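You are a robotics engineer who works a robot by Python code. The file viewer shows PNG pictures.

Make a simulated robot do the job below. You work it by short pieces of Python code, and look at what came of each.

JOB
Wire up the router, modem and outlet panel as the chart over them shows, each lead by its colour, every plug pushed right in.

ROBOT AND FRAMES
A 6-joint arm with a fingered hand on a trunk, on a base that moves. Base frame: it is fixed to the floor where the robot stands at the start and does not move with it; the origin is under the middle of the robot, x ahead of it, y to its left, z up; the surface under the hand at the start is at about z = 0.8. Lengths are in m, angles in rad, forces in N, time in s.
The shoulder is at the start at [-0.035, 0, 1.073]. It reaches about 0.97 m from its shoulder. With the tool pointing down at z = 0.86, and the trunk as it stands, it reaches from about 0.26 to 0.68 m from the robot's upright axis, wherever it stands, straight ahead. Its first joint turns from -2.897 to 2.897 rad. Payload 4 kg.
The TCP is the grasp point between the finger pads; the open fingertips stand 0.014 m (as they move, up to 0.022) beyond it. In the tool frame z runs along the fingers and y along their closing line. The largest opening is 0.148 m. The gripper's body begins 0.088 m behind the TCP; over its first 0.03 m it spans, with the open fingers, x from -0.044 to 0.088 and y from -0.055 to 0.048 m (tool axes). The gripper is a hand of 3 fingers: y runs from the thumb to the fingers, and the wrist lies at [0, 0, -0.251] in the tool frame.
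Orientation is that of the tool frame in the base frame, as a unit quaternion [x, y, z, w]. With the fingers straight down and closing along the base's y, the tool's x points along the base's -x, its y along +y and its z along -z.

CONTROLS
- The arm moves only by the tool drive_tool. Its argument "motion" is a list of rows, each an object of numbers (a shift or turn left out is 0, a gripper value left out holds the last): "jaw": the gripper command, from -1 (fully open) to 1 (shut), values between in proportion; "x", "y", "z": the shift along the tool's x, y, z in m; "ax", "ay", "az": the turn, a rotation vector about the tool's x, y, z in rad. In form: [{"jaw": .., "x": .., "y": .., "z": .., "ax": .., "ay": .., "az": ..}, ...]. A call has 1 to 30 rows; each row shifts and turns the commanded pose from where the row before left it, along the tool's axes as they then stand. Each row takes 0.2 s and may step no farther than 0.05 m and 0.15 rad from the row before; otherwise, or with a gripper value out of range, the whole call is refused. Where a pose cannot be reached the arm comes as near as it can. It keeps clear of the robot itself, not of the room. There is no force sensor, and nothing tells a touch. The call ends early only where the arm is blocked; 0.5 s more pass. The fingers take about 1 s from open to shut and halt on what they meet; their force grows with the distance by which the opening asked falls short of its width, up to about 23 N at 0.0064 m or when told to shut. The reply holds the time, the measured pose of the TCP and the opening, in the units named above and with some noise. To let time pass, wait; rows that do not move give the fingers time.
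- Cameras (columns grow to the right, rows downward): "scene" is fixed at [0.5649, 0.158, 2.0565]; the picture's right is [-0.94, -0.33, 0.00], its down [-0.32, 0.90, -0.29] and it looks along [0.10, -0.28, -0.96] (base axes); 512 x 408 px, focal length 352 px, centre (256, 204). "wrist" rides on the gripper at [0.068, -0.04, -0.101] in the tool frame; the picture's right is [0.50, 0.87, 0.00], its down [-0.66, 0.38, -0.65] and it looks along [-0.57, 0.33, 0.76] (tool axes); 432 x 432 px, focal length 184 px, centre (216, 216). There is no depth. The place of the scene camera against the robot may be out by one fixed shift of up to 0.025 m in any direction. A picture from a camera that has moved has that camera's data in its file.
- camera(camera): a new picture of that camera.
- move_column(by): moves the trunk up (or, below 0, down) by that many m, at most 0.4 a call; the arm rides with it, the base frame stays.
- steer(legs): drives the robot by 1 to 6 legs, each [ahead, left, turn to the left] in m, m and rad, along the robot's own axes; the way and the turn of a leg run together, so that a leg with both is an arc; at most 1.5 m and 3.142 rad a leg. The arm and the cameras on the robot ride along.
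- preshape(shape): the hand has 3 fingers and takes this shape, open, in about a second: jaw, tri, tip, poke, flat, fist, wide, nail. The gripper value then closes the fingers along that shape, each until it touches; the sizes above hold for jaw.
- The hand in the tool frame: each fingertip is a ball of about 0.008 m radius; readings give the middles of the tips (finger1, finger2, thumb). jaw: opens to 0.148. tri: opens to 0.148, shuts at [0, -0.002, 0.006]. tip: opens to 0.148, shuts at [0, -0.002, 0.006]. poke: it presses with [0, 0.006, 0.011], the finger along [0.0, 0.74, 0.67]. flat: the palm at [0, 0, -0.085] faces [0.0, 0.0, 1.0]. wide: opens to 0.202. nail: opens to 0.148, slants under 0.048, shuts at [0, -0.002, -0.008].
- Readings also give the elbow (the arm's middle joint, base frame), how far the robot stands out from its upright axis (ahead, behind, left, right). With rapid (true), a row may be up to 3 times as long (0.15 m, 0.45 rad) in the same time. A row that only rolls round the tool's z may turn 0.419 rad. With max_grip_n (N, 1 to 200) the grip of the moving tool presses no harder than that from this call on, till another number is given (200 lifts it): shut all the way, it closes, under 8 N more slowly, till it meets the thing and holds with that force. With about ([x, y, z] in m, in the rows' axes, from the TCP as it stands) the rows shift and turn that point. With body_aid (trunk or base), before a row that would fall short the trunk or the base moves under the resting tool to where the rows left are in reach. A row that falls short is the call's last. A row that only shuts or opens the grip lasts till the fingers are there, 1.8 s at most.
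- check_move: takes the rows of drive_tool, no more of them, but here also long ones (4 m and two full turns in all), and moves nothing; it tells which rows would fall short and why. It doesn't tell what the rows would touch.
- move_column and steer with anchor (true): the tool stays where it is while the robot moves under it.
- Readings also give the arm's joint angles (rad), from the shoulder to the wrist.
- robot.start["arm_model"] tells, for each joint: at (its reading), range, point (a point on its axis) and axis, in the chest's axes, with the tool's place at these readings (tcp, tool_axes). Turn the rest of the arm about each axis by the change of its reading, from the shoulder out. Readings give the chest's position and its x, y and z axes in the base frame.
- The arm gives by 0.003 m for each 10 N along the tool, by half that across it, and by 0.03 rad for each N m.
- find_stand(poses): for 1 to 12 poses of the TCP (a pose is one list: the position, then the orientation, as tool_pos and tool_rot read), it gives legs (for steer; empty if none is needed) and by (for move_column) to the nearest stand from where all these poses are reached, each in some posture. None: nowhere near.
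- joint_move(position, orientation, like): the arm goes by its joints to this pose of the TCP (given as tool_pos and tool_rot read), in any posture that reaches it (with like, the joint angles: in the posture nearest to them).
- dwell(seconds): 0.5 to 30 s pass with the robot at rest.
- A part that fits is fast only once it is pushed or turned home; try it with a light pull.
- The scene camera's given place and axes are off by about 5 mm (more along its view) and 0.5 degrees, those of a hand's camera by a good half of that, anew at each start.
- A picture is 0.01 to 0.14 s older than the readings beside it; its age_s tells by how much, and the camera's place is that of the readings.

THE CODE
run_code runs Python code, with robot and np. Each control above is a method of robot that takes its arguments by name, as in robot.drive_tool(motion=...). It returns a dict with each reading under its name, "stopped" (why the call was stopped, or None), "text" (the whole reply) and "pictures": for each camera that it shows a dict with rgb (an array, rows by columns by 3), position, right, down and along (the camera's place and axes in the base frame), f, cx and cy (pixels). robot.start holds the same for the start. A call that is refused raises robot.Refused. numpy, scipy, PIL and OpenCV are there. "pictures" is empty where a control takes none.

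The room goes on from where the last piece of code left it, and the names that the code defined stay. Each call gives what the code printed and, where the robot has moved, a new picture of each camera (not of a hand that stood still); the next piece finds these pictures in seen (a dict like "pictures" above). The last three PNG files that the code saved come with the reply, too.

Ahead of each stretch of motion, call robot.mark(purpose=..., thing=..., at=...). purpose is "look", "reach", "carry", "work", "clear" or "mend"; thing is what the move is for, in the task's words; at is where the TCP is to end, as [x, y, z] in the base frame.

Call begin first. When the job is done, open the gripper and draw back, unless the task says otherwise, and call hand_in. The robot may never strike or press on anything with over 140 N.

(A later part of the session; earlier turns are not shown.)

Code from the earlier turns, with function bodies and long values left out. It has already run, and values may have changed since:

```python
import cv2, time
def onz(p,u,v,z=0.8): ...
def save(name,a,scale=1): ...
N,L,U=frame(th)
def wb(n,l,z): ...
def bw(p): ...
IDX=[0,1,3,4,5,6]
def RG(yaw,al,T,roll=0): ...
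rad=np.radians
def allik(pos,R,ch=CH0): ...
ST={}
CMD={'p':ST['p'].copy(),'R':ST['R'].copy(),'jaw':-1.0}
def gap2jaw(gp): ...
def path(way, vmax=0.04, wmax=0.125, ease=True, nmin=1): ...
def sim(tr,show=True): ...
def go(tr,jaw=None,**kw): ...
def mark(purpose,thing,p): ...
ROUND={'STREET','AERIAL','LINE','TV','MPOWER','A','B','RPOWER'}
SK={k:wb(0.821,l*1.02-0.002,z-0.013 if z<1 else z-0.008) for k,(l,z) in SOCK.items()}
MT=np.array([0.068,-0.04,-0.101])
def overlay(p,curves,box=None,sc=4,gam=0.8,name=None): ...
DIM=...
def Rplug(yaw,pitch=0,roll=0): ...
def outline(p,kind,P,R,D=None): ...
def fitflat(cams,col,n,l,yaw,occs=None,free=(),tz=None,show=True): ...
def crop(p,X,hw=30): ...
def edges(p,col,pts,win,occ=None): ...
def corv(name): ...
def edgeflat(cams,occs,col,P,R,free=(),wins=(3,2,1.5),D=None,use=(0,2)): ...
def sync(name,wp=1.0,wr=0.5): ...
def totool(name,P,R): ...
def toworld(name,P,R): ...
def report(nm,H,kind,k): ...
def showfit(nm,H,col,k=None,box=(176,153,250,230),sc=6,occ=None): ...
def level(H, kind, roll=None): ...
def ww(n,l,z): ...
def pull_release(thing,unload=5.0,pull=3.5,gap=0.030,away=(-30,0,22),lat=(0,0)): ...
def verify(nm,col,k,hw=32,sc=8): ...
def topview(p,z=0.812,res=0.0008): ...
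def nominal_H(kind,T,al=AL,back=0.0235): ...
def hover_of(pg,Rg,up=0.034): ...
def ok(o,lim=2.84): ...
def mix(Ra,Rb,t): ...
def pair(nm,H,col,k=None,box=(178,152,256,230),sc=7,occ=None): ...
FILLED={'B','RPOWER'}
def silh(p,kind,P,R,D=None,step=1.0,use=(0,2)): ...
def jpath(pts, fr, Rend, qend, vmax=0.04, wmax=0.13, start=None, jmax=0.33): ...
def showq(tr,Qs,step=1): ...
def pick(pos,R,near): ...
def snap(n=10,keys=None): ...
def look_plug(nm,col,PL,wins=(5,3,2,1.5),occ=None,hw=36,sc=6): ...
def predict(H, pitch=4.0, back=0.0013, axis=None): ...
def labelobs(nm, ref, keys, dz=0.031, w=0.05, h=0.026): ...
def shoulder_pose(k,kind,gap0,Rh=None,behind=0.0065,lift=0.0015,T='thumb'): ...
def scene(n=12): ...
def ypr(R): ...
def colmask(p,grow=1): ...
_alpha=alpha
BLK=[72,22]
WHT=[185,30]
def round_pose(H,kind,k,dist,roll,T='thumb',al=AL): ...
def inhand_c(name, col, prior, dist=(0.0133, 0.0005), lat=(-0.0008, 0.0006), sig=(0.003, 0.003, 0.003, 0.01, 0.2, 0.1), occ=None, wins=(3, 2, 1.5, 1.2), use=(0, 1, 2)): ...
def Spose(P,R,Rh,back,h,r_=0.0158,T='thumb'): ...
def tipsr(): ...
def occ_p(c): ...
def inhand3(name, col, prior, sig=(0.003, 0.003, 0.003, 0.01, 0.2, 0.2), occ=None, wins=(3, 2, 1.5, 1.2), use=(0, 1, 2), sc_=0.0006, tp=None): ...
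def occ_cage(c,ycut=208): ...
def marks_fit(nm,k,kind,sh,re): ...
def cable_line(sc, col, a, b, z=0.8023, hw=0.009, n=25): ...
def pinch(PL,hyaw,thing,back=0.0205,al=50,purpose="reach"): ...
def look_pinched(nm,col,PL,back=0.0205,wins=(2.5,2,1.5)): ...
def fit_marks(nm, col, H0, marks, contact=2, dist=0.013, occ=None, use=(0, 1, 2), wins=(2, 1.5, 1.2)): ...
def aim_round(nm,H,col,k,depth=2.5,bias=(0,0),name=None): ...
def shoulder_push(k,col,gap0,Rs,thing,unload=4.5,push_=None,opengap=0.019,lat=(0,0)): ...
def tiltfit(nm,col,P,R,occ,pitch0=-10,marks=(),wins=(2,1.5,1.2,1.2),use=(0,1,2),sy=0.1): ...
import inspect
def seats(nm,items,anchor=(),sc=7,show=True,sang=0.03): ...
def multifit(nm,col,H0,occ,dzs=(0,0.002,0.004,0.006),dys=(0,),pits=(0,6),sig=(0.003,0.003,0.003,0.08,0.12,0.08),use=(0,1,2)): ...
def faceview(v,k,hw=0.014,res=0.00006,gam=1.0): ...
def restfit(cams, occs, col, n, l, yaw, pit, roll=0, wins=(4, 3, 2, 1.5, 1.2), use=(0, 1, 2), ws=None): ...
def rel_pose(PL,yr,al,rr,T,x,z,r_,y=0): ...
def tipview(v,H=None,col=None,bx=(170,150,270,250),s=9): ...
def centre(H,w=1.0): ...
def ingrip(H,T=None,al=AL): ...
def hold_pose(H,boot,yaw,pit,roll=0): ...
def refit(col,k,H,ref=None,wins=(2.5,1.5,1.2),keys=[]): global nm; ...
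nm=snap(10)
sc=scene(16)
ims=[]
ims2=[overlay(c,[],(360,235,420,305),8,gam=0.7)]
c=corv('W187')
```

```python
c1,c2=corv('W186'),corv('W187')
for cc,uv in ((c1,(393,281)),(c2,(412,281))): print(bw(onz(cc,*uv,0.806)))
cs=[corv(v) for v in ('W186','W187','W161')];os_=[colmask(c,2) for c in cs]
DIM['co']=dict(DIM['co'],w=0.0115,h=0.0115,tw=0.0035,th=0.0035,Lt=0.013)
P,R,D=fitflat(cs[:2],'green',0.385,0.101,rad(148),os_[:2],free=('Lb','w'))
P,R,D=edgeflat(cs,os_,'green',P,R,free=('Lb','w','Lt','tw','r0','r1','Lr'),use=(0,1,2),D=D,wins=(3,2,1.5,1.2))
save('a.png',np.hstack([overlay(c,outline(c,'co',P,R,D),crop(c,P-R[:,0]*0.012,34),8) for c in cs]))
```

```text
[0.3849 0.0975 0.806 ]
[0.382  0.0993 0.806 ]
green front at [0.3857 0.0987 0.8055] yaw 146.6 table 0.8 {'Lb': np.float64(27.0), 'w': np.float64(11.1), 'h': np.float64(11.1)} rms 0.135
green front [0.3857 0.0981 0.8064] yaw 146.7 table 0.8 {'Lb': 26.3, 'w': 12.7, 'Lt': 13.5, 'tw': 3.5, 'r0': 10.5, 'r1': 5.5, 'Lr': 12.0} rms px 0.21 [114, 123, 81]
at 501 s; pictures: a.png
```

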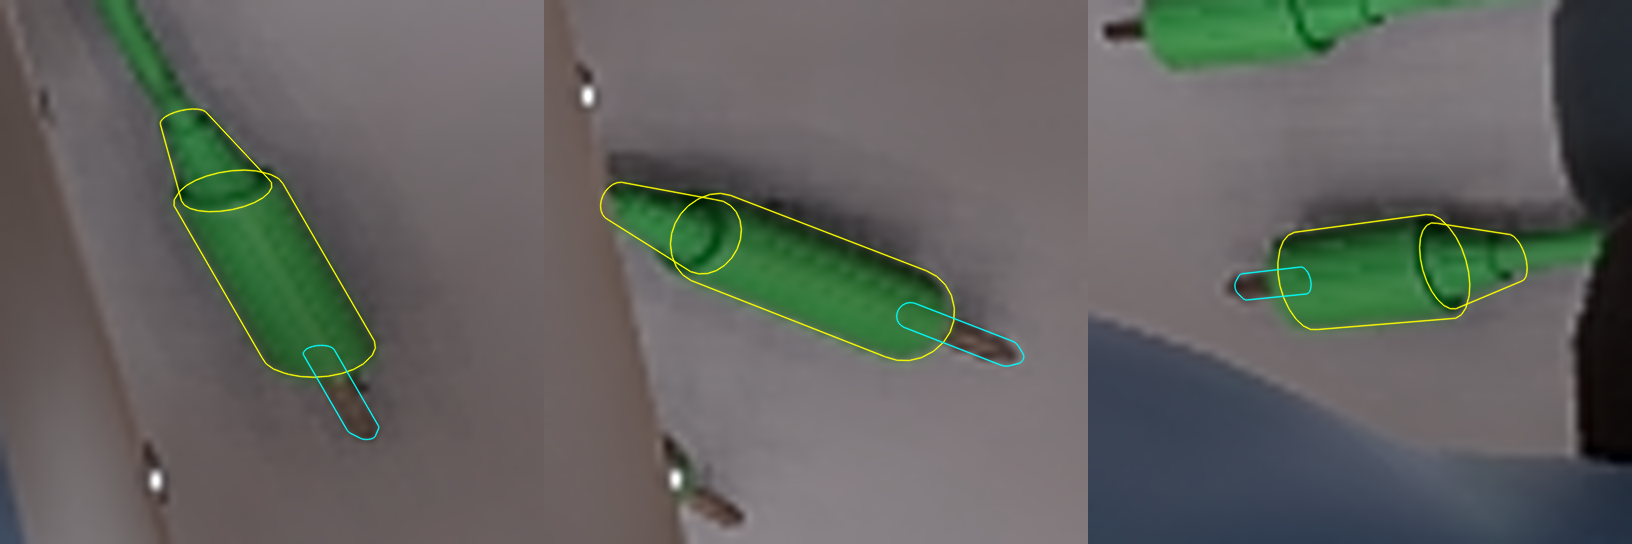

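```python
DIM['co']=dict(Lb=0.027,w=0.0118,h=0.0118,Lt=0.0135,tw=0.0035,th=0.0035,r0=0.0088,r1=0.0058,Lr=0.0098,ch=0.0007)
WHT[:]=[135,30]
cs=[corv(v) for v in ('W191','W192','W193')]
for cc in cs[:1]: print(cc['rgb'][100,303],cc['rgb'][100,280])
PB=(wb(0.569,0.3245,0.806),Rplug(rad(-14)))
P,R,D=edgeflat(cs,[None]*3,'white',*PB,use=(0,1,2),wins=(4,3,2,1.5))
P,R,D=edgeflat(cs,[None]*3,'white',P,R,free=('Lb','w','Lt'),use=(0,1,2),wins=(2,1.5,1.2));PB=(P,R)
save('a.png',np.hstack([overlay(c,outline(c,'co',P,R,D),crop(c,P-R[:,0]*0.012,34),8,gam=0.8) for c in cs]))
save('b.png',overlay(sc,outline(sc,'co',P,R),crop(sc,P,25),14))
```

```text
[194.1667 181.     183.0833] [127.25   119.8333 125.6667]
white front [0.572  0.3264 0.8059] yaw -15.5 table 0.8 {} rms px 0.39 [128, 122, 119]
white front [0.5721 0.326  0.806 ] yaw -15.8 table 0.8 {'Lb': 27.0, 'w': 12.0, 'Lt': 12.5} rms px 0.34 [115, 119, 117]
at 501 s; pictures: a.png, b.png
```

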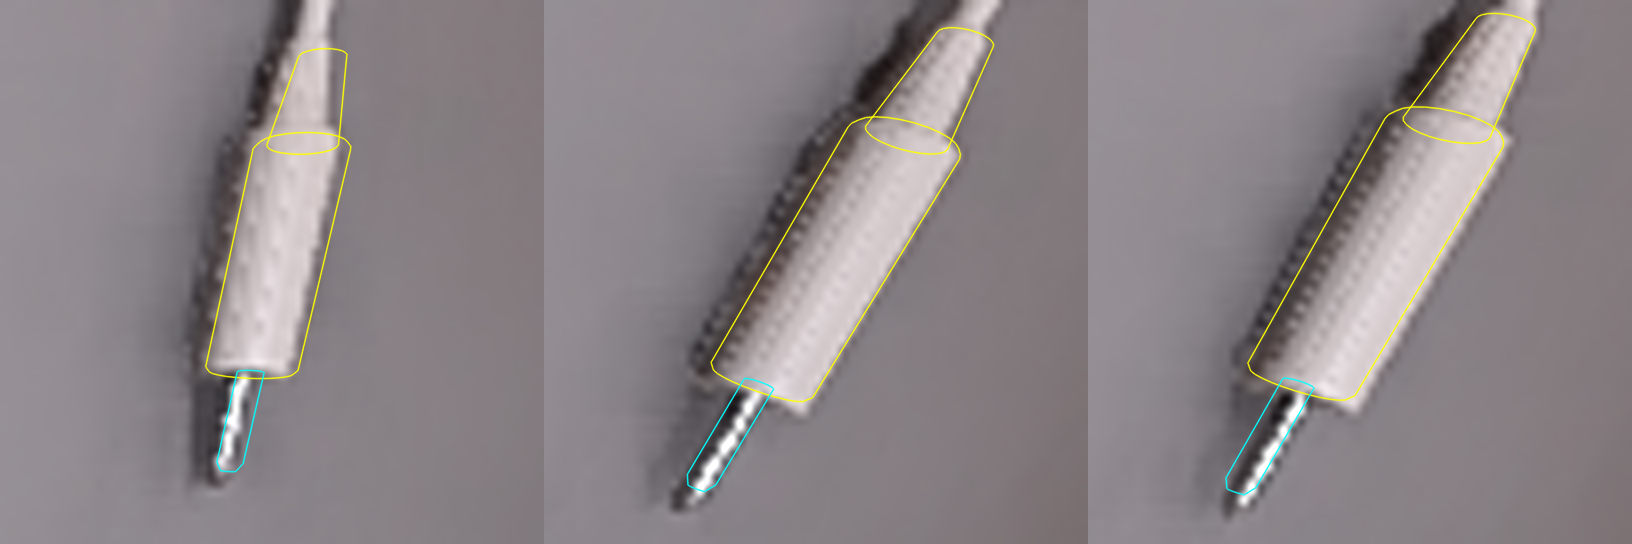

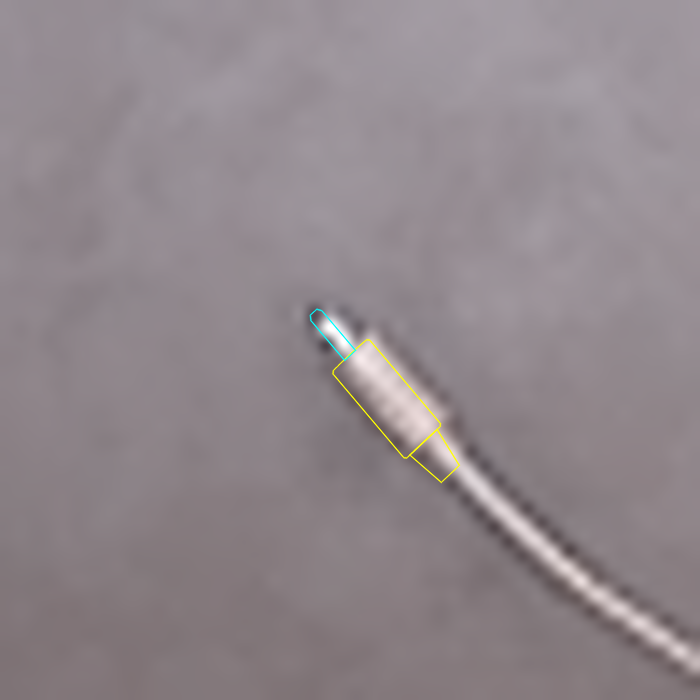

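```python
DIM['co'].update(w=0.0126,h=0.0126,Lt=0.014,Lb=0.0275)
PB=(wb(0.5725,0.325,0.8063),Rplug(rad(-15)))
Rg=RG(rad(-15),rad(50),'thumb');pg=Spose(*PB,Rg,0.0205,0.0115);ph=hover_of(pg,Rg,0.024)
qs=allik(ph,Rg,ST['ch']);print([q[IDX].round(2) for q in qs]);qe=[q for q in qs if q[5]<0][0]
sync(nm,1.0)
tr,Qs=jpath([wb(0.68,-0.245,0.985),wb(0.56,-0.12,1.0),wb(0.50,0.12,0.97),wb(0.525,0.285,0.89),ph],[0.03,0.28,0.68,0.97,1.0],Rg,qe,wmax=0.14);showq(tr,Qs,1)
print([bw(p+R@MT).round(2).tolist() for p,R in tr[:12]]);print(ok(sim(tr,False)),len(tr))
```

```text
[array([-0.81,  0.63,  2.08, -1.8 ,  0.87, -0.44]), array([-0.81,  0.63,  2.08,  1.34, -0.87,  2.7 ])]
sync mm [-1.0577  0.961  -1.1092] deg [ 0.1  -0.22  0.18]
[ 0.63  0.64  1.57  1.85  0.61 -1.1 ] [ 0.743 -0.265  0.967] wrist [ 0.53 -0.27  1.1 ] z [ 0.86  0.01 -0.51]
[ 0.64  0.54  1.71  1.84  0.59 -1.05] [ 0.706 -0.256  0.979] wrist [ 0.5  -0.25  1.12] z [ 0.84 -0.02 -0.55]
[ 0.65  0.44  1.84  1.83  0.56 -0.96] [ 0.671 -0.24   0.986] wrist [ 0.47 -0.23  1.13] z [ 0.81 -0.04 -0.59]
[ 0.63  0.35  1.95  1.81  0.5  -0.82] [ 0.642 -0.22   0.991] wrist [ 0.45 -0.21  1.15] z [ 0.77 -0.06 -0.63]
[ 0.61  0.27  2.03  1.79  0.44 -0.67] [ 0.618 -0.201  0.994] wrist [ 0.43 -0.18  1.16] z [ 0.74 -0.08 -0.67]
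[ 0.58  0.2   2.11  1.77  0.38 -0.5 ] [ 0.597 -0.181  0.997] wrist [ 0.42 -0.16  1.17] z [ 0.71 -0.1  -0.7 ]
[ 0.53  0.13  2.17  1.75  0.31 -0.32] [ 0.579 -0.159  0.999] wrist [ 0.41 -0.13  1.18] z [ 0.68 -0.12 -0.72]
[ 0.47  0.07  2.23  1.72  0.23 -0.12] [ 0.564 -0.132  1.   ] wrist [ 0.4  -0.1   1.19] z [ 0.65 -0.14 -0.75]
[0.38 0.01 2.29 1.69 0.14 0.1 ] [ 0.554 -0.098  1.   ] wrist [ 0.4  -0.06  1.19] z [ 0.63 -0.15 -0.76]
[ 0.27 -0.03  2.33  1.66  0.05  0.34] [ 0.544 -0.06   0.997] wrist [ 0.39 -0.02  1.19] z [ 0.61 -0.15 -0.78]
[ 0.15 -0.06  2.38  1.62 -0.04  0.58] [ 0.534 -0.022  0.994] wrist [0.38 0.02 1.19] z [ 0.6  -0.15 -0.79]
[ 0.02 -0.08  2.41  1.59 -0.14  0.81] [0.525 0.017 0.989] wrist [0.38 0.05 1.19] z [ 0.59 -0.15 -0.79]
[-0.12 -0.08  2.44  1.56 -0.23  1.05] [0.515 0.055 0.983] wrist [0.37 0.09 1.18] z [ 0.59 -0.15 -0.8 ]
[-0.25 -0.06  2.45  1.53 -0.33  1.3 ] [0.506 0.093 0.976] wrist [0.36 0.13 1.17] z [ 0.59 -0.14 -0.79]
[-0.39 -0.03  2.46  1.49 -0.43  1.55] [0.498 0.13  0.967] wrist [0.35 0.17 1.16] z [ 0.6  -0.14 -0.78]
[-0.52  0.05  2.44  1.46 -0.53  1.83] [0.497 0.168 0.955] wrist [0.34 0.21 1.15] z [ 0.62 -0.15 -0.77]
[-0.63  0.15  2.4   1.42 -0.63  2.09] [0.502 0.204 0.94 ] wrist [0.34 0.25 1.13] z [ 0.65 -0.17 -0.74]
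[-0.71  0.27  2.34  1.39 -0.73  2.32] [0.51  0.238 0.922] wrist [0.34 0.28 1.1 ] z [ 0.68 -0.18 -0.71]
[-0.76  0.39  2.26  1.36 -0.8   2.52] [0.52  0.27  0.901] wrist [0.34 0.32 1.07] z [ 0.71 -0.19 -0.67]
[-0.8   0.51  2.18  1.35 -0.85  2.64] [0.53  0.299 0.876] wrist [0.35 0.35 1.04] z [ 0.73 -0.19 -0.65]
[-0.81  0.59  2.11  1.34 -0.87  2.68] [0.538 0.315 0.855] wrist [0.35 0.36 1.02] z [ 0.74 -0.2  -0.65]
[-0.81  0.63  2.08  1.34 -0.87  2.7 ] [0.542 0.321 0.845] wrist [0.36 0.37 1.01] z [ 0.74 -0.2  -0.64]
[[0.68, -0.2, 1.05], [0.65, -0.19, 1.07], [0.62, -0.18, 1.09], [0.6, -0.16, 1.1], [0.59, -0.15, 1.11], [0.58, -0.13, 1.11], [0.57, -0.12, 1.12], [0.56, -0.1, 1.12], [0.55, -0.08, 1.13], [0.54, -0.05, 1.13], [0.53, -0.02, 1.12], [0.52, 0.01, 1.12]]
True 22
at 501 s; pictures: none, as the robot has not moved
```

```python
mark("reach","white lead's first plug",pg);go(tr,jaw=gap2jaw(0.028),max_grip_n=200)
nm=snap(16,keys=[]);print(nm);c=corv(nm);sync(nm,1.0)
bx=crop(c,PB[0]-PB[1][:,0]*0.012,34)
save('a.png',np.hstack([overlay(c,[],bx,10,gam=0.7),overlay(c,outline(c,'co',*PB),bx,10,gam=0.7)]))
print(c['rgb'][195:200,222:228].mean((0,1)),c['rgb'][160:165,200:205].mean((0,1)))
```

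```text
t 506.3 at [0.5432 0.3228 0.8453] err mm [1.3098 1.5058 0.0201] rot err deg [-0.06  0.26 -0.04] gap 0.0271 q [-0.808  0.627  2.075  1.344 -0.866  2.686]
W203 sockets ['LINE']
W203
sync mm [ 0.6874  0.3994 -0.1235] deg [-0.02  0.32 -0.06]
[120.0542 105.9083 104.8854] [125.1075 119.2925 126.1075]
at 506 s; pictures: scene, wrist, a.png
```

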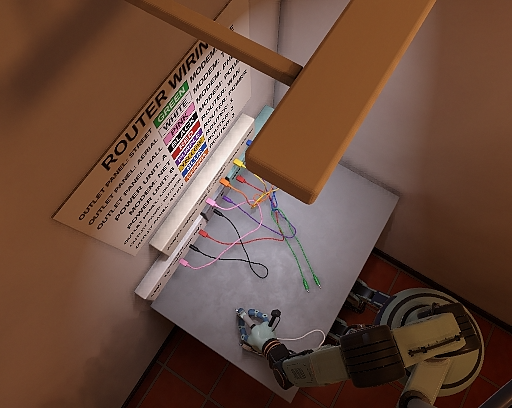

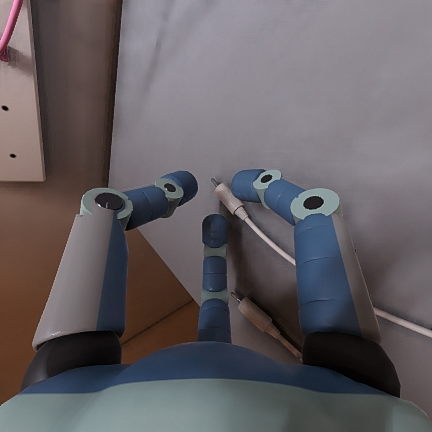

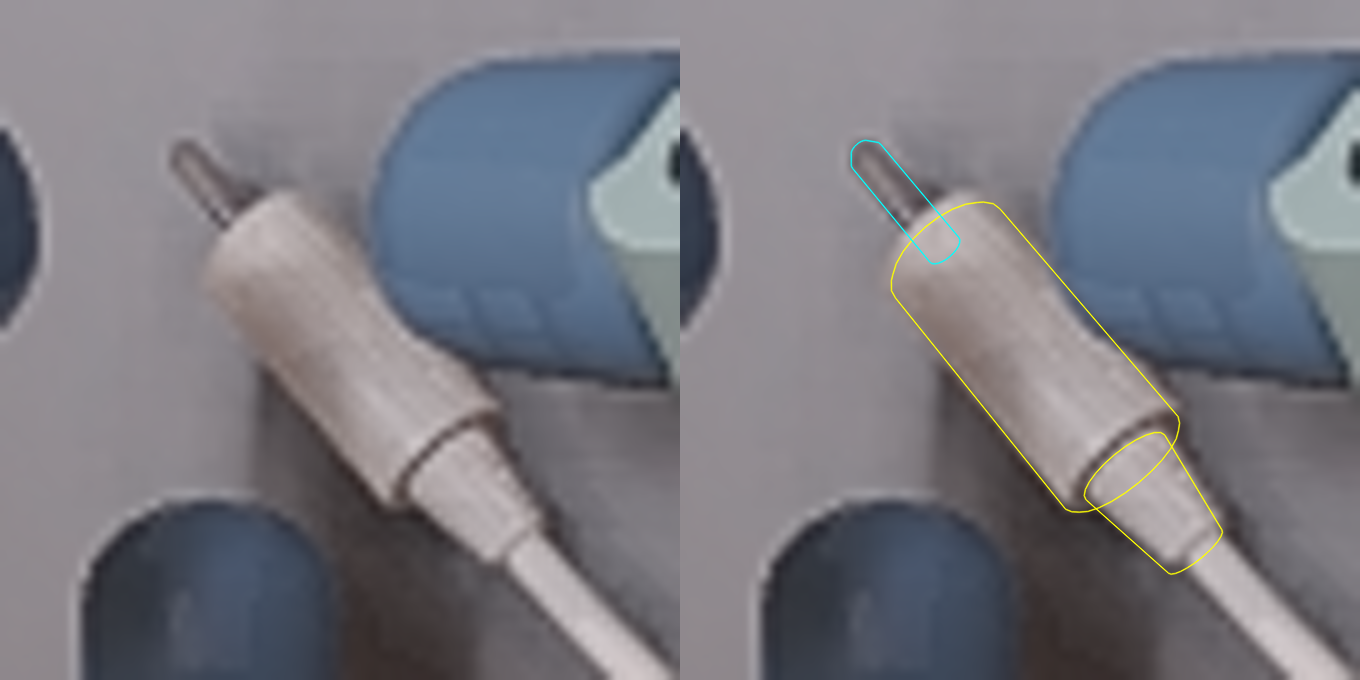

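```python
def alpha(rgb,col):
    m=rgb.mean(-1)
    if col=='black': return np.clip((BLK[0]-m)/BLK[1],0,1)
    if col=='white': return np.full(m.shape,0.45)
    return _alpha(rgb,col)
occ=colmask(c,1)
P0=PB[0]+PB[1][:,0]*0.0008
P,R,D=edgeflat([c],[occ],'white',P0,PB[1],free=('Lb','w','Lt','Lr'),use=(0,1,2),wins=(1.5,1.2,1.0),D=dict(DIM['co'],Lt=0.0133))
im=overlay(c,outline(c,'co',P,R,D),bx,12,gam=0.7)
for e in edges(c,'white',silh(c,'co',P,R,D,use=(0,1,2)),1.0,occ): cv2.circle(im,tuple(np.round((e[4]-bx[:2])*12-.5).astype(int)),2,(255,0,0),-1)
save('a.png',im)
```

```text
white front [0.5733 0.3247 0.8065] yaw -14.0 table 0.8 {'Lb': 28.5, 'w': 13.0, 'Lt': 13.2, 'Lr': 8.8} rms px 0.14 [117]
at 506 s; pictures: a.png
```

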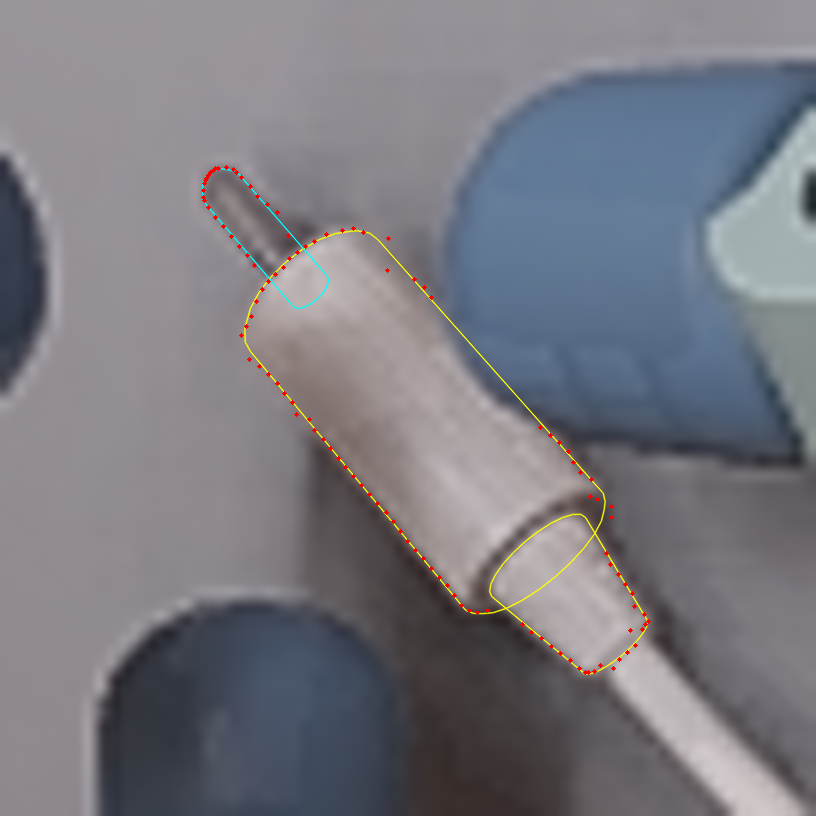

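```python
DIM['co']=dict(Lb=0.0282,w=0.0128,h=0.0128,Lt=0.0132,tw=0.0035,th=0.0035,r0=0.009,r1=0.0058,Lr=0.0093,ch=0.0008)
PB=look_plug(nm,'white',(P,R),wins=(1.5,1.2),occ=occ)
def straddle(PL,col,hyaw,back=0.0205,al=50):
    global nm
    Rh=RG(rad(hyaw),rad(al),'thumb');p1=Spose(*PL,Rh,back,0.0125)-PL[1][:,1]*0.0006
    d=CMD['p']-p1;d[2]=0;p1=p1+d/max(np.linalg.norm(d),0.004)*0.0007
    tr=[(p1+d*0.25+U*0.011,Rh),(p1+U*0.002,Rh),(p1,Rh)]
    if not ok(sim(tr,False)): return
    go(tr);nm=snap(12,keys=[]);c=corv(nm)
    K=look_plug(nm,col,PL,wins=(2.5,1.5,1.2),occ=colmask(c,1));sync(nm,1.0);ingrip(totool(nm,*K));return K
PB=straddle(PB,'white',-14)
```

```text
white front [0.5735 0.3248 0.8064] yaw -13.9 table 0.8 {} rms px 0.18 [91]
t 507.2 at [0.5535 0.3288 0.8225] err mm [0.0118 0.1521 0.2201] rot err deg [ 0.32 -0.26 -0.11] gap 0.0271 q [-0.792  0.693  2.035  1.281 -0.864  2.731]
W204 sockets []
white front [0.5758 0.3245 0.8064] yaw -13.5 table 0.8 {} rms px 0.22 [119]
sync mm [ 1.3248 -1.3801  0.736 ] deg [ 0.3  -0.18 -0.08]
plug vs hand: yaw,pitch up,roll [ 0.6 -0.  -0.3]  tips [[-23.0, -20.3, 5.6], [-23.2, 16.1, 5.6], [-1.2, -1.4, 30.2]]
at 507 s; pictures: scene, wrist, a.png
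```

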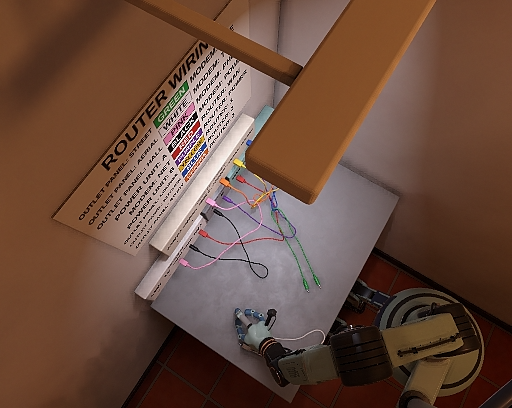

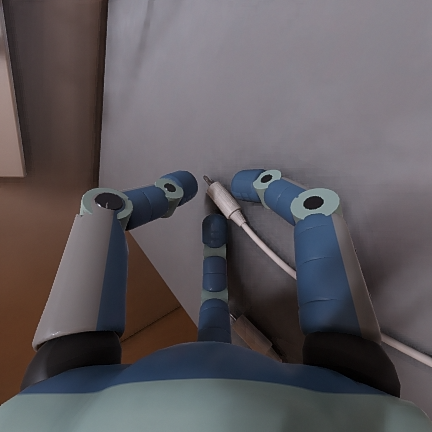

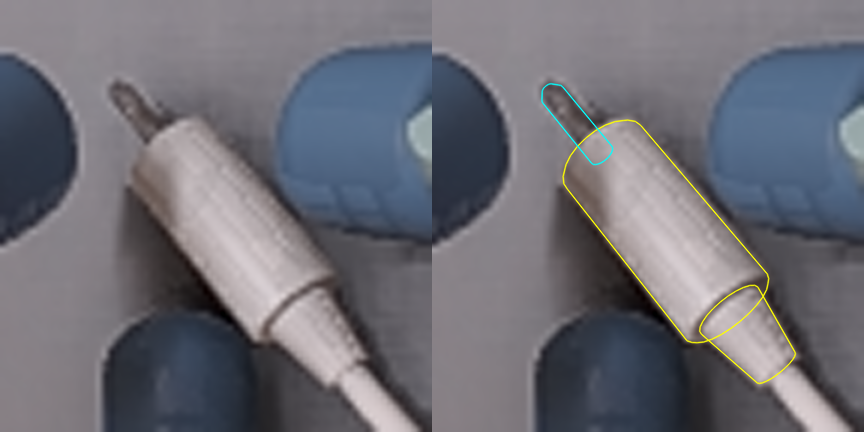

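```python
pinch(PB,-13.5,"white lead's first plug")
nm=snap(12,keys=[]);c=corv(nm);occ=colmask(c,1)
HW=multifit(nm,'white',totool(nm,*PB),occ,dzs=(0,0.002),pits=(0,),sig=(0.003,0.003,0.003,0.01,0.12,0.08));ingrip(HW);Hc=centre(HW);ingrip(Hc);print(bw(toworld(nm,*HW)[0]),bw(toworld(nm,*Hc)[0]),(ST['tips']*1000).round(1).tolist())
save('a.png',showfit(nm,HW,'white',None,(180,160,255,235),10,occ))
```

```text
t 508.5 at [0.5551 0.3316 0.818 ] err mm [-1.3995  2.4577  0.5201] rot err deg [-0.14 -0.37 -0.  ] gap 0.0127 q [-0.794  0.71   2.025  1.271 -0.871  2.737]
gap 0.0127 r [15.  14.4 13.8] z [5.7 6.  6. ]
t 509.6 at [0.5549 0.3312 0.8185] err mm [-1.625   2.0983  0.5201] rot err deg [-0.46 -0.04 -0.08] gap 0.0095 q [-0.794  0.707  2.023  1.281 -0.866  2.721]
gap 0.0095 r [15.  15.3 12.8] z [5.7 6.1 6.8]
W205 sockets []
scores [np.float64(85.2), np.float64(85.0)]
plug vs hand: yaw,pitch up,roll [1.9 0.3 0.3]  tips [[-20.7, -13.8, 4.0], [-19.9, 13.0, 3.1], [-6.8, -0.3, 18.1]]
centre shift [-0.36 -0.36  0.59]
plug vs hand: yaw,pitch up,roll [1.9 0.3 0.3]  tips [[-20.4, -13.4, 3.4], [-19.6, 13.4, 2.5], [-6.5, 0.0, 17.5]]
[0.5747 0.3259 0.8067] [0.5743 0.3256 0.8072] [[13.4, 6.7, 5.7], [-13.4, 7.3, 6.1], [-0.4, -12.8, 6.8]]
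at 510 s; pictures: scene, wrist, a.png
```

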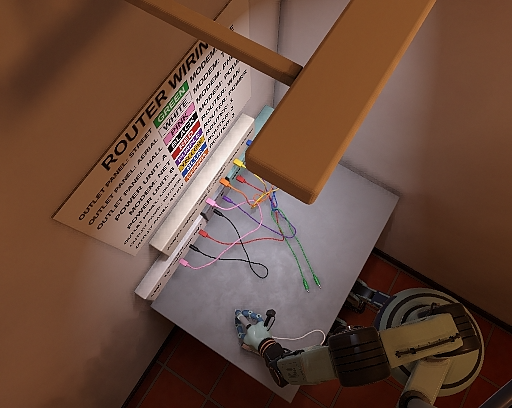

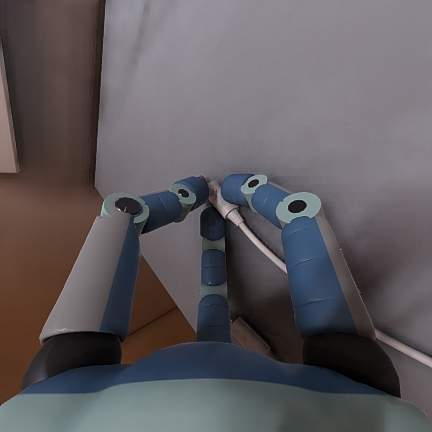

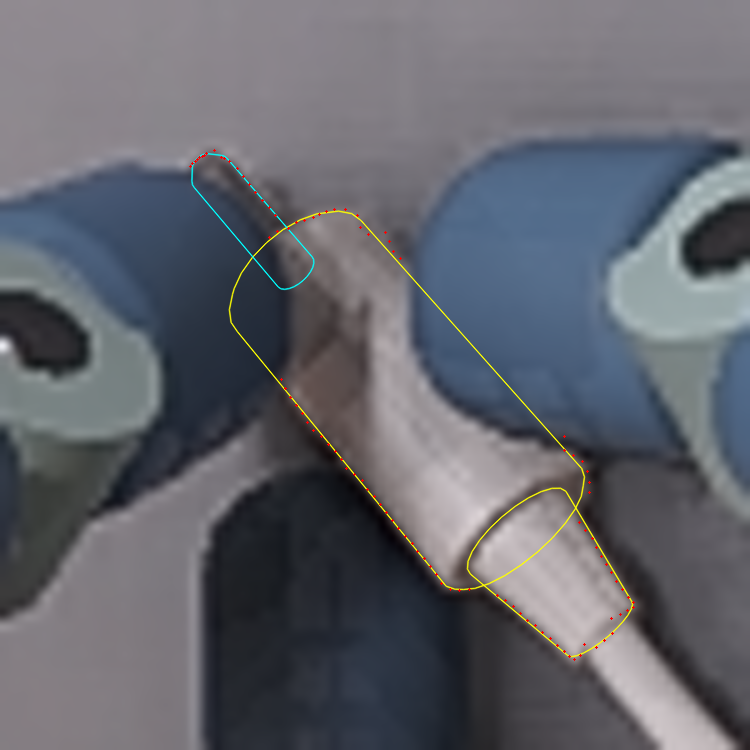

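```python
PBc=toworld(nm,*HW);p0,R0=CMD['p'].copy(),CMD['R'].copy();p1=p0-PBc[1][:,0]*0.004+U*0.0006;p2=p1-U*0.0018
go([(p0+U*0.0005,R0),(p1,R0),(p1,R0),(p2,R0),(p2,R0)],jaw=[gap2jaw(0.018),None,gap2jaw(0.0138),None,None],max_grip_n=2);tipsr()
go([(p2,R0),(p2+U*0.0003,R0)],jaw=gap2jaw(0.0100));tipsr()
nm=snap(12,keys=[]);c=corv(nm);occ=colmask(c,1)
HW=multifit(nm,'white',totool(nm,*PBc),occ,dzs=(0,0.002),pits=(0,),sig=(0.003,0.003,0.003,0.01,0.12,0.08));ingrip(HW);Hc=centre(HW);ingrip(Hc);print(bw(toworld(nm,*HW)[0]),bw(toworld(nm,*Hc)[0]),(ST['tips']*1000).round(1).tolist())
save('a.png',showfit(nm,HW,'white',None,(180,160,255,235),10,occ))
```

```text
t 511.6 at [0.5503 0.3316 0.8178] err mm [-2.3086  1.6749  1.052 ] rot err deg [-0.35 -0.    0.08] gap 0.0142 q [-0.799  0.709  2.032  1.279 -0.871  2.733]
gap 0.0142 r [14.3 13.7 14.8] z [6.4 5.  5.7]
t 512.6 at [0.5505 0.3322 0.8177] err mm [-2.0303  2.2516  0.652 ] rot err deg [-0.35 -0.    0.08] gap 0.0095 q [-0.801  0.709  2.03   1.281 -0.871  2.73 ]
gap 0.0095 r [14.5 13.6 12.8] z [5.9 6.2 6.1]
W206 sockets []
scores [np.float64(64.9), np.float64(64.8)]
plug vs hand: yaw,pitch up,roll [0.  6.5 0.4]  tips [[-20.4, -13.0, 2.3], [-20.5, 12.9, 1.7], [-7.1, 0.4, 14.5]]
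centre shift [-0.06 -0.08  0.12]
plug vs hand: yaw,pitch up,roll [0.  6.5 0.4]  tips [[-20.4, -12.9, 2.2], [-20.4, 12.9, 1.5], [-7.1, 0.4, 14.4]]
[0.5714 0.3256 0.8088] [0.5713 0.3255 0.8089] [[13.5, 5.3, 5.9], [-12.4, 5.7, 6.2], [0.2, -12.8, 6.1]]
at 513 s; pictures: scene, wrist, a.png
```

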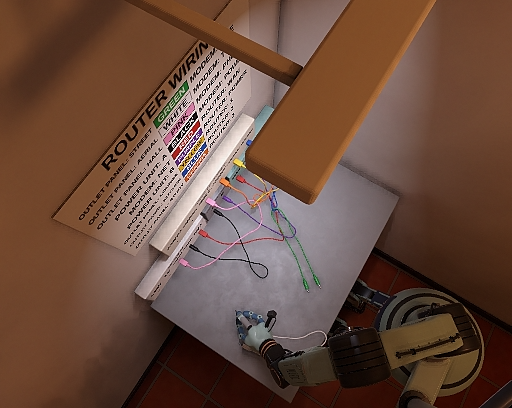

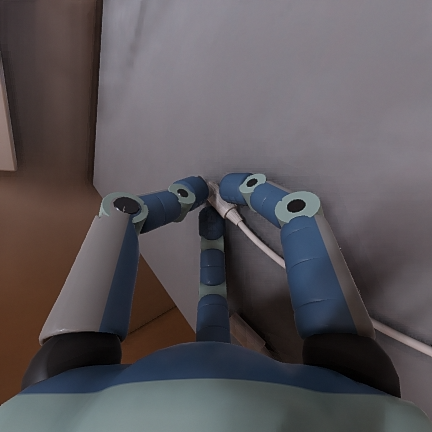

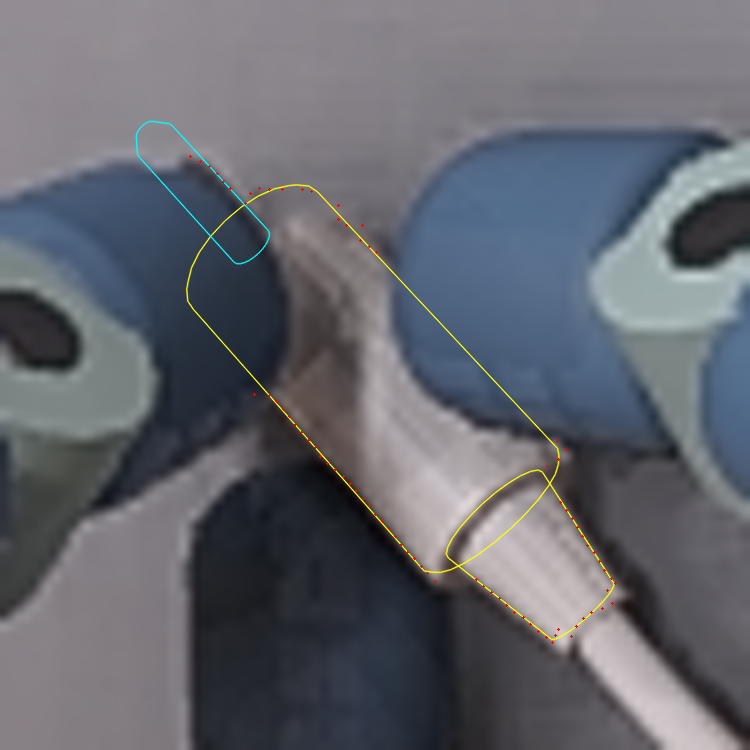

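```python
p0,R0=CMD['p'].copy(),CMD['R'].copy();ax=PBc[1][:,0]
go([(p0,R0),(p0+U*0.003,R0)],jaw=gap2jaw(0.024),max_grip_n=200);tipsr()
nm=snap(10,keys=[]);c=corv(nm)
PBd=look_plug(nm,'white',(PBc[0]-ax*0.004,PBc[1]),wins=(3,2,1.5,1.2),occ=colmask(c,1));sync(nm,1.0);ingrip(totool(nm,*PBd))
```

```text
t 513.7 at [0.5507 0.3314 0.8203] err mm [-1.8517  1.4718  0.252 ] rot err deg [-0.24 -0.11  0.03] gap 0.0266 q [-0.801  0.7    2.033  1.285 -0.871  2.724]
gap 0.0266 r [21.  21.1 19.6] z [5.2 4.6 5.6]
W207 sockets []
white front [0.5689 0.3275 0.8064] yaw -8.0 table 0.8 {} rms px 0.17 [113]
sync mm [-3.0568  0.3719  0.0537] deg [-0.29 -0.09  0.03]
plug vs hand: yaw,pitch up,roll [ 5.5 -0.1  0.3]  tips [[-23.6, -16.9, 2.9], [-20.7, 18.9, 2.9], [-2.1, -1.1, 26.0]]
at 514 s; pictures: scene, wrist, a.png
```

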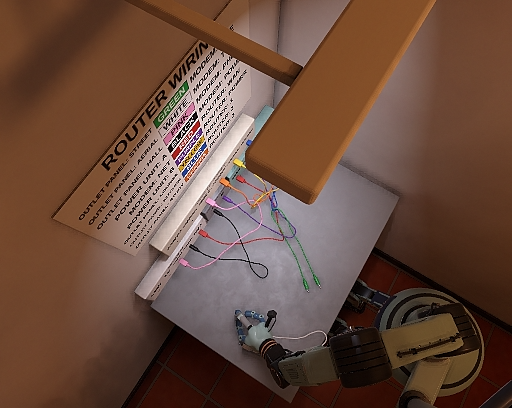

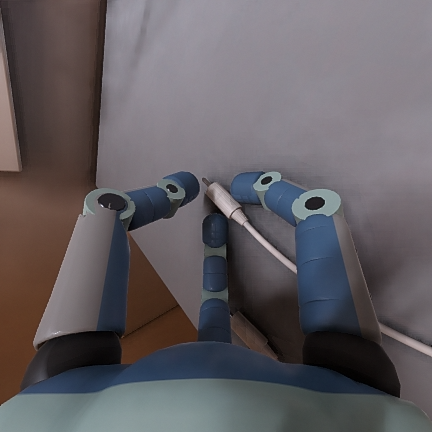

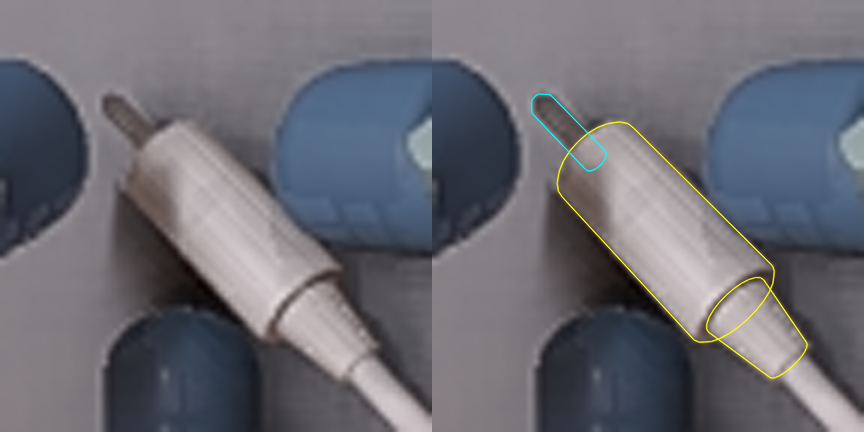

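```python
PB=PBd
pinch((PB[0]-PB[1][:,1]*0.0005,PB[1]),-9,"white lead's first plug",back=0.0240)
def look_round(col,H0,dzs=(0,0.002),pits=(0,),dxs=(0,),keys=[]):
    global nm
    nm=snap(12,keys=keys);c=corv(nm);occ=colmask(c,1);H0=H0(nm) if callable(H0) else H0
    Hf=multifit(nm,col,H0,occ,dzs=dzs,pits=pits,sig=(0.003,0.003,0.003,0.01,0.12,0.08));ingrip(Hf);Hc=centre(Hf);ingrip(Hc)
    print(nm,bw(toworld(nm,*Hf)[0]),bw(toworld(nm,*Hc)[0]),ypr(toworld(nm,*Hc)[1]),(ST['tips']*1000).round(1).tolist())
    save('a.png',np.hstack([overlay(c,[],(180,160,255,235),9,gam=0.7),showfit(nm,Hf,col,None,(180,160,255,235),9,occ)]));return Hf,Hc
HW,Hc=look_round('white',lambda n:totool(n,*PB))
```

```text
t 515.8 at [0.5466 0.3297 0.8181] err mm [ 0.901  -0.4559  0.6201] rot err deg [-0.01 -0.03  0.12] gap 0.0141 q [-0.785  0.689  2.086  1.155 -0.853  2.784]
gap 0.0141 r [13.7 14.  15.2] z [6.5 6.  4.6]
t 521.1 at [0.5467 0.3297 0.8177] err mm [ 1.0208 -0.531  -0.2799] rot err deg [-0.05  0.08  0.02] gap 0.0148 q [-0.785  0.691  2.086  1.155 -0.853  2.784]
gap 0.0148 r [14.5 13.8 12.8] z [5.8 5.1 5.2]
W208 sockets []
scores [np.float64(78.8), np.float64(78.1)]
plug vs hand: yaw,pitch up,roll [ 2.7 -0.9  0. ]  tips [[-23.5, -12.8, 1.8], [-22.7, 12.7, 2.4], [-11.4, -1.0, 16.9]]
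centre shift [-0.09 -0.08  0.13]
plug vs hand: yaw,pitch up,roll [ 2.7 -0.9  0. ]  tips [[-23.4, -12.7, 1.7], [-22.7, 12.7, 2.2], [-11.4, -0.9, 16.8]]
W208 [0.5706 0.3287 0.8065] [0.5705 0.3286 0.8067] [-6.2 -0.8  0. ] [[13.1, 6.1, 5.8], [-12.4, 6.0, 5.1], [0.7, -12.8, 5.2]]
at 521 s; pictures: scene, wrist, a.png
```

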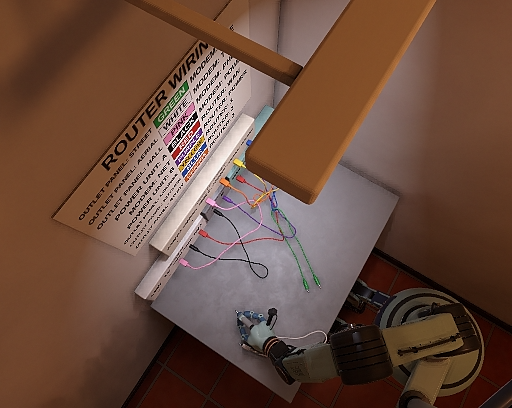

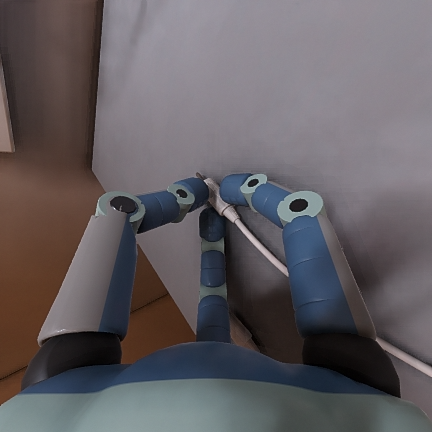

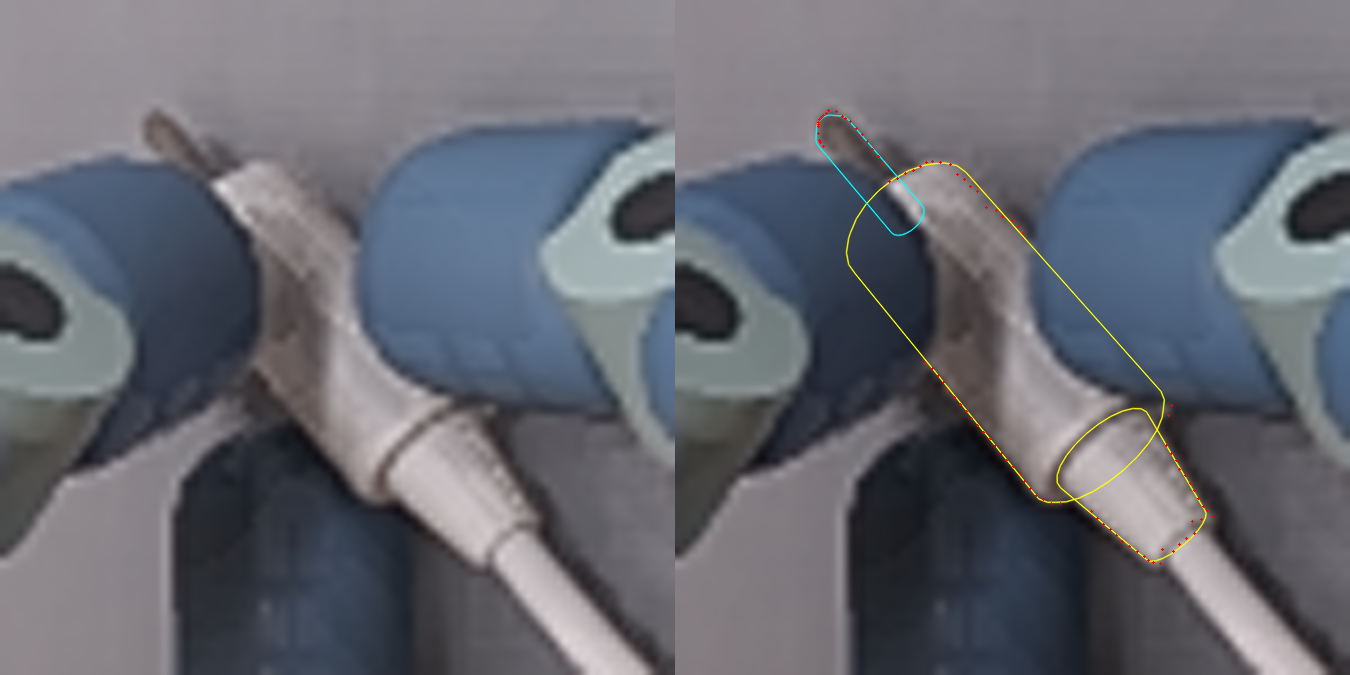

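```python
HW=Hc;Hp=predict(HW,-4,0.0003)
pe,Re=round_pose(Hp,'co','TV',0.015,0,al=rad(47));qe=pick(pe,Re,ST['q']);print(qe[IDX],bw(pe))
sync(nm,1.0);p0=CMD['p']
tr=[(p0+ww(0,0,4),CMD['R'])];CMD0=(CMD['p'].copy(),CMD['R'].copy())
tr2=path([(p0+ww(8,0,25),mix(CMD['R'],Re,0.1)),(wb(0.63,0.337,0.905),mix(CMD['R'],Re,0.6)),(pe+ww(-45,0,2),Re),(pe,Re)],vmax=0.028)
o=sim(tr2)
if ok(o):
    mark("carry","white lead's first plug to modem TV",pe);go(tr2);tipsr()
    HW2,Hc=look_round('white',HW,dzs=(0,-0.002),pits=(0,5,10),keys=None);report(nm,HW2,'co','TV');report(nm,Hc,'co','TV')
    save('b.png',pair(nm,HW2,'white','TV',(165,135,250,230),7,colmask(corv(nm),1)))
```

```text
[-0.5292  0.6739  1.4548  1.7778 -0.4751  1.6837] [0.7615 0.3434 0.9342]
sync mm [ 0.9935  0.7798 -1.661 ] deg [-0.03 -0.01  0.05]
[[-0.78  0.65  2.09  1.18 -0.83  2.74  0.    0.55  0.33  0.83  0.36  0.36  0.99]
 [-0.76  0.6   2.08  1.21 -0.79  2.66  0.    0.56  0.33  0.85  0.37  0.36  1.02]
 [-0.74  0.56  2.04  1.24 -0.74  2.56  0.    0.58  0.33  0.87  0.39  0.36  1.04]
 [-0.7   0.54  1.98  1.29 -0.69  2.44  0.    0.61  0.34  0.89  0.42  0.35  1.06]
 [-0.67  0.53  1.91  1.34 -0.63  2.33  0.    0.63  0.34  0.9   0.44  0.35  1.07]
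 [-0.64  0.53  1.84  1.41 -0.59  2.21  0.    0.65  0.34  0.92  0.47  0.35  1.09]
 [-0.61  0.55  1.76  1.5  -0.55  2.07  0.    0.68  0.34  0.93  0.5   0.35  1.1 ]
 [-0.58  0.57  1.66  1.59 -0.51  1.93  0.    0.71  0.34  0.94  0.52  0.35  1.11]
 [-0.55  0.62  1.56  1.68 -0.49  1.81  0.    0.73  0.34  0.94  0.55  0.35  1.11]
 [-0.54  0.66  1.49  1.75 -0.48  1.72  0.    0.75  0.34  0.94  0.57  0.35  1.11]
 [-0.53  0.67  1.45  1.78 -0.48  1.68  0.    0.76  0.34  0.93  0.58  0.35  1.11]]
t 523.9 at [0.7643 0.3439 0.9352] err mm [2.8093 0.5495 1.0069] rot err deg [-0.23 -0.11 -0.02] gap 0.0148 q [-0.527  0.677  1.443  1.789 -0.478  1.669]
gap 0.0148 r [14.5 13.8 12.8] z [5.8 5.1 5.2]
W209 sockets ['TV']
scores [np.float64(80.8), np.float64(80.7), np.float64(79.6), np.float64(79.5), np.float64(79.5), np.float64(79.3)]
plug vs hand: yaw,pitch up,roll [ 3.4  5.7 -0.1]  tips [[-23.1, -12.9, 3.0], [-22.0, 12.6, 3.5], [-9.3, -1.2, 16.6]]
centre shift [-0.15 -0.16  0.28]
plug vs hand: yaw,pitch up,roll [ 3.4  5.7 -0.1]  tips [[-23.0, -12.7, 2.7], [-21.9, 12.7, 3.2], [-9.1, -1.1, 16.3]]
W209 [0.7867 0.343  0.9253] [0.7865 0.3428 0.9256] [ 1.1  2.7 -0.1] [[13.1, 6.1, 5.8], [-12.4, 6.0, 5.1], [0.7, -12.8, 5.2]]
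W209 tip-socket mm (in,left,up) [-13.01  -0.66   1.05] yaw,pitch up,roll deg [ 0.6  2.7 -0.1]
W209 tip-socket mm (in,left,up) [-13.17  -0.82   1.32] yaw,pitch up,roll deg [ 0.6  2.7 -0.1]
at 524 s; pictures: scene, wrist, a.png, b.png
```

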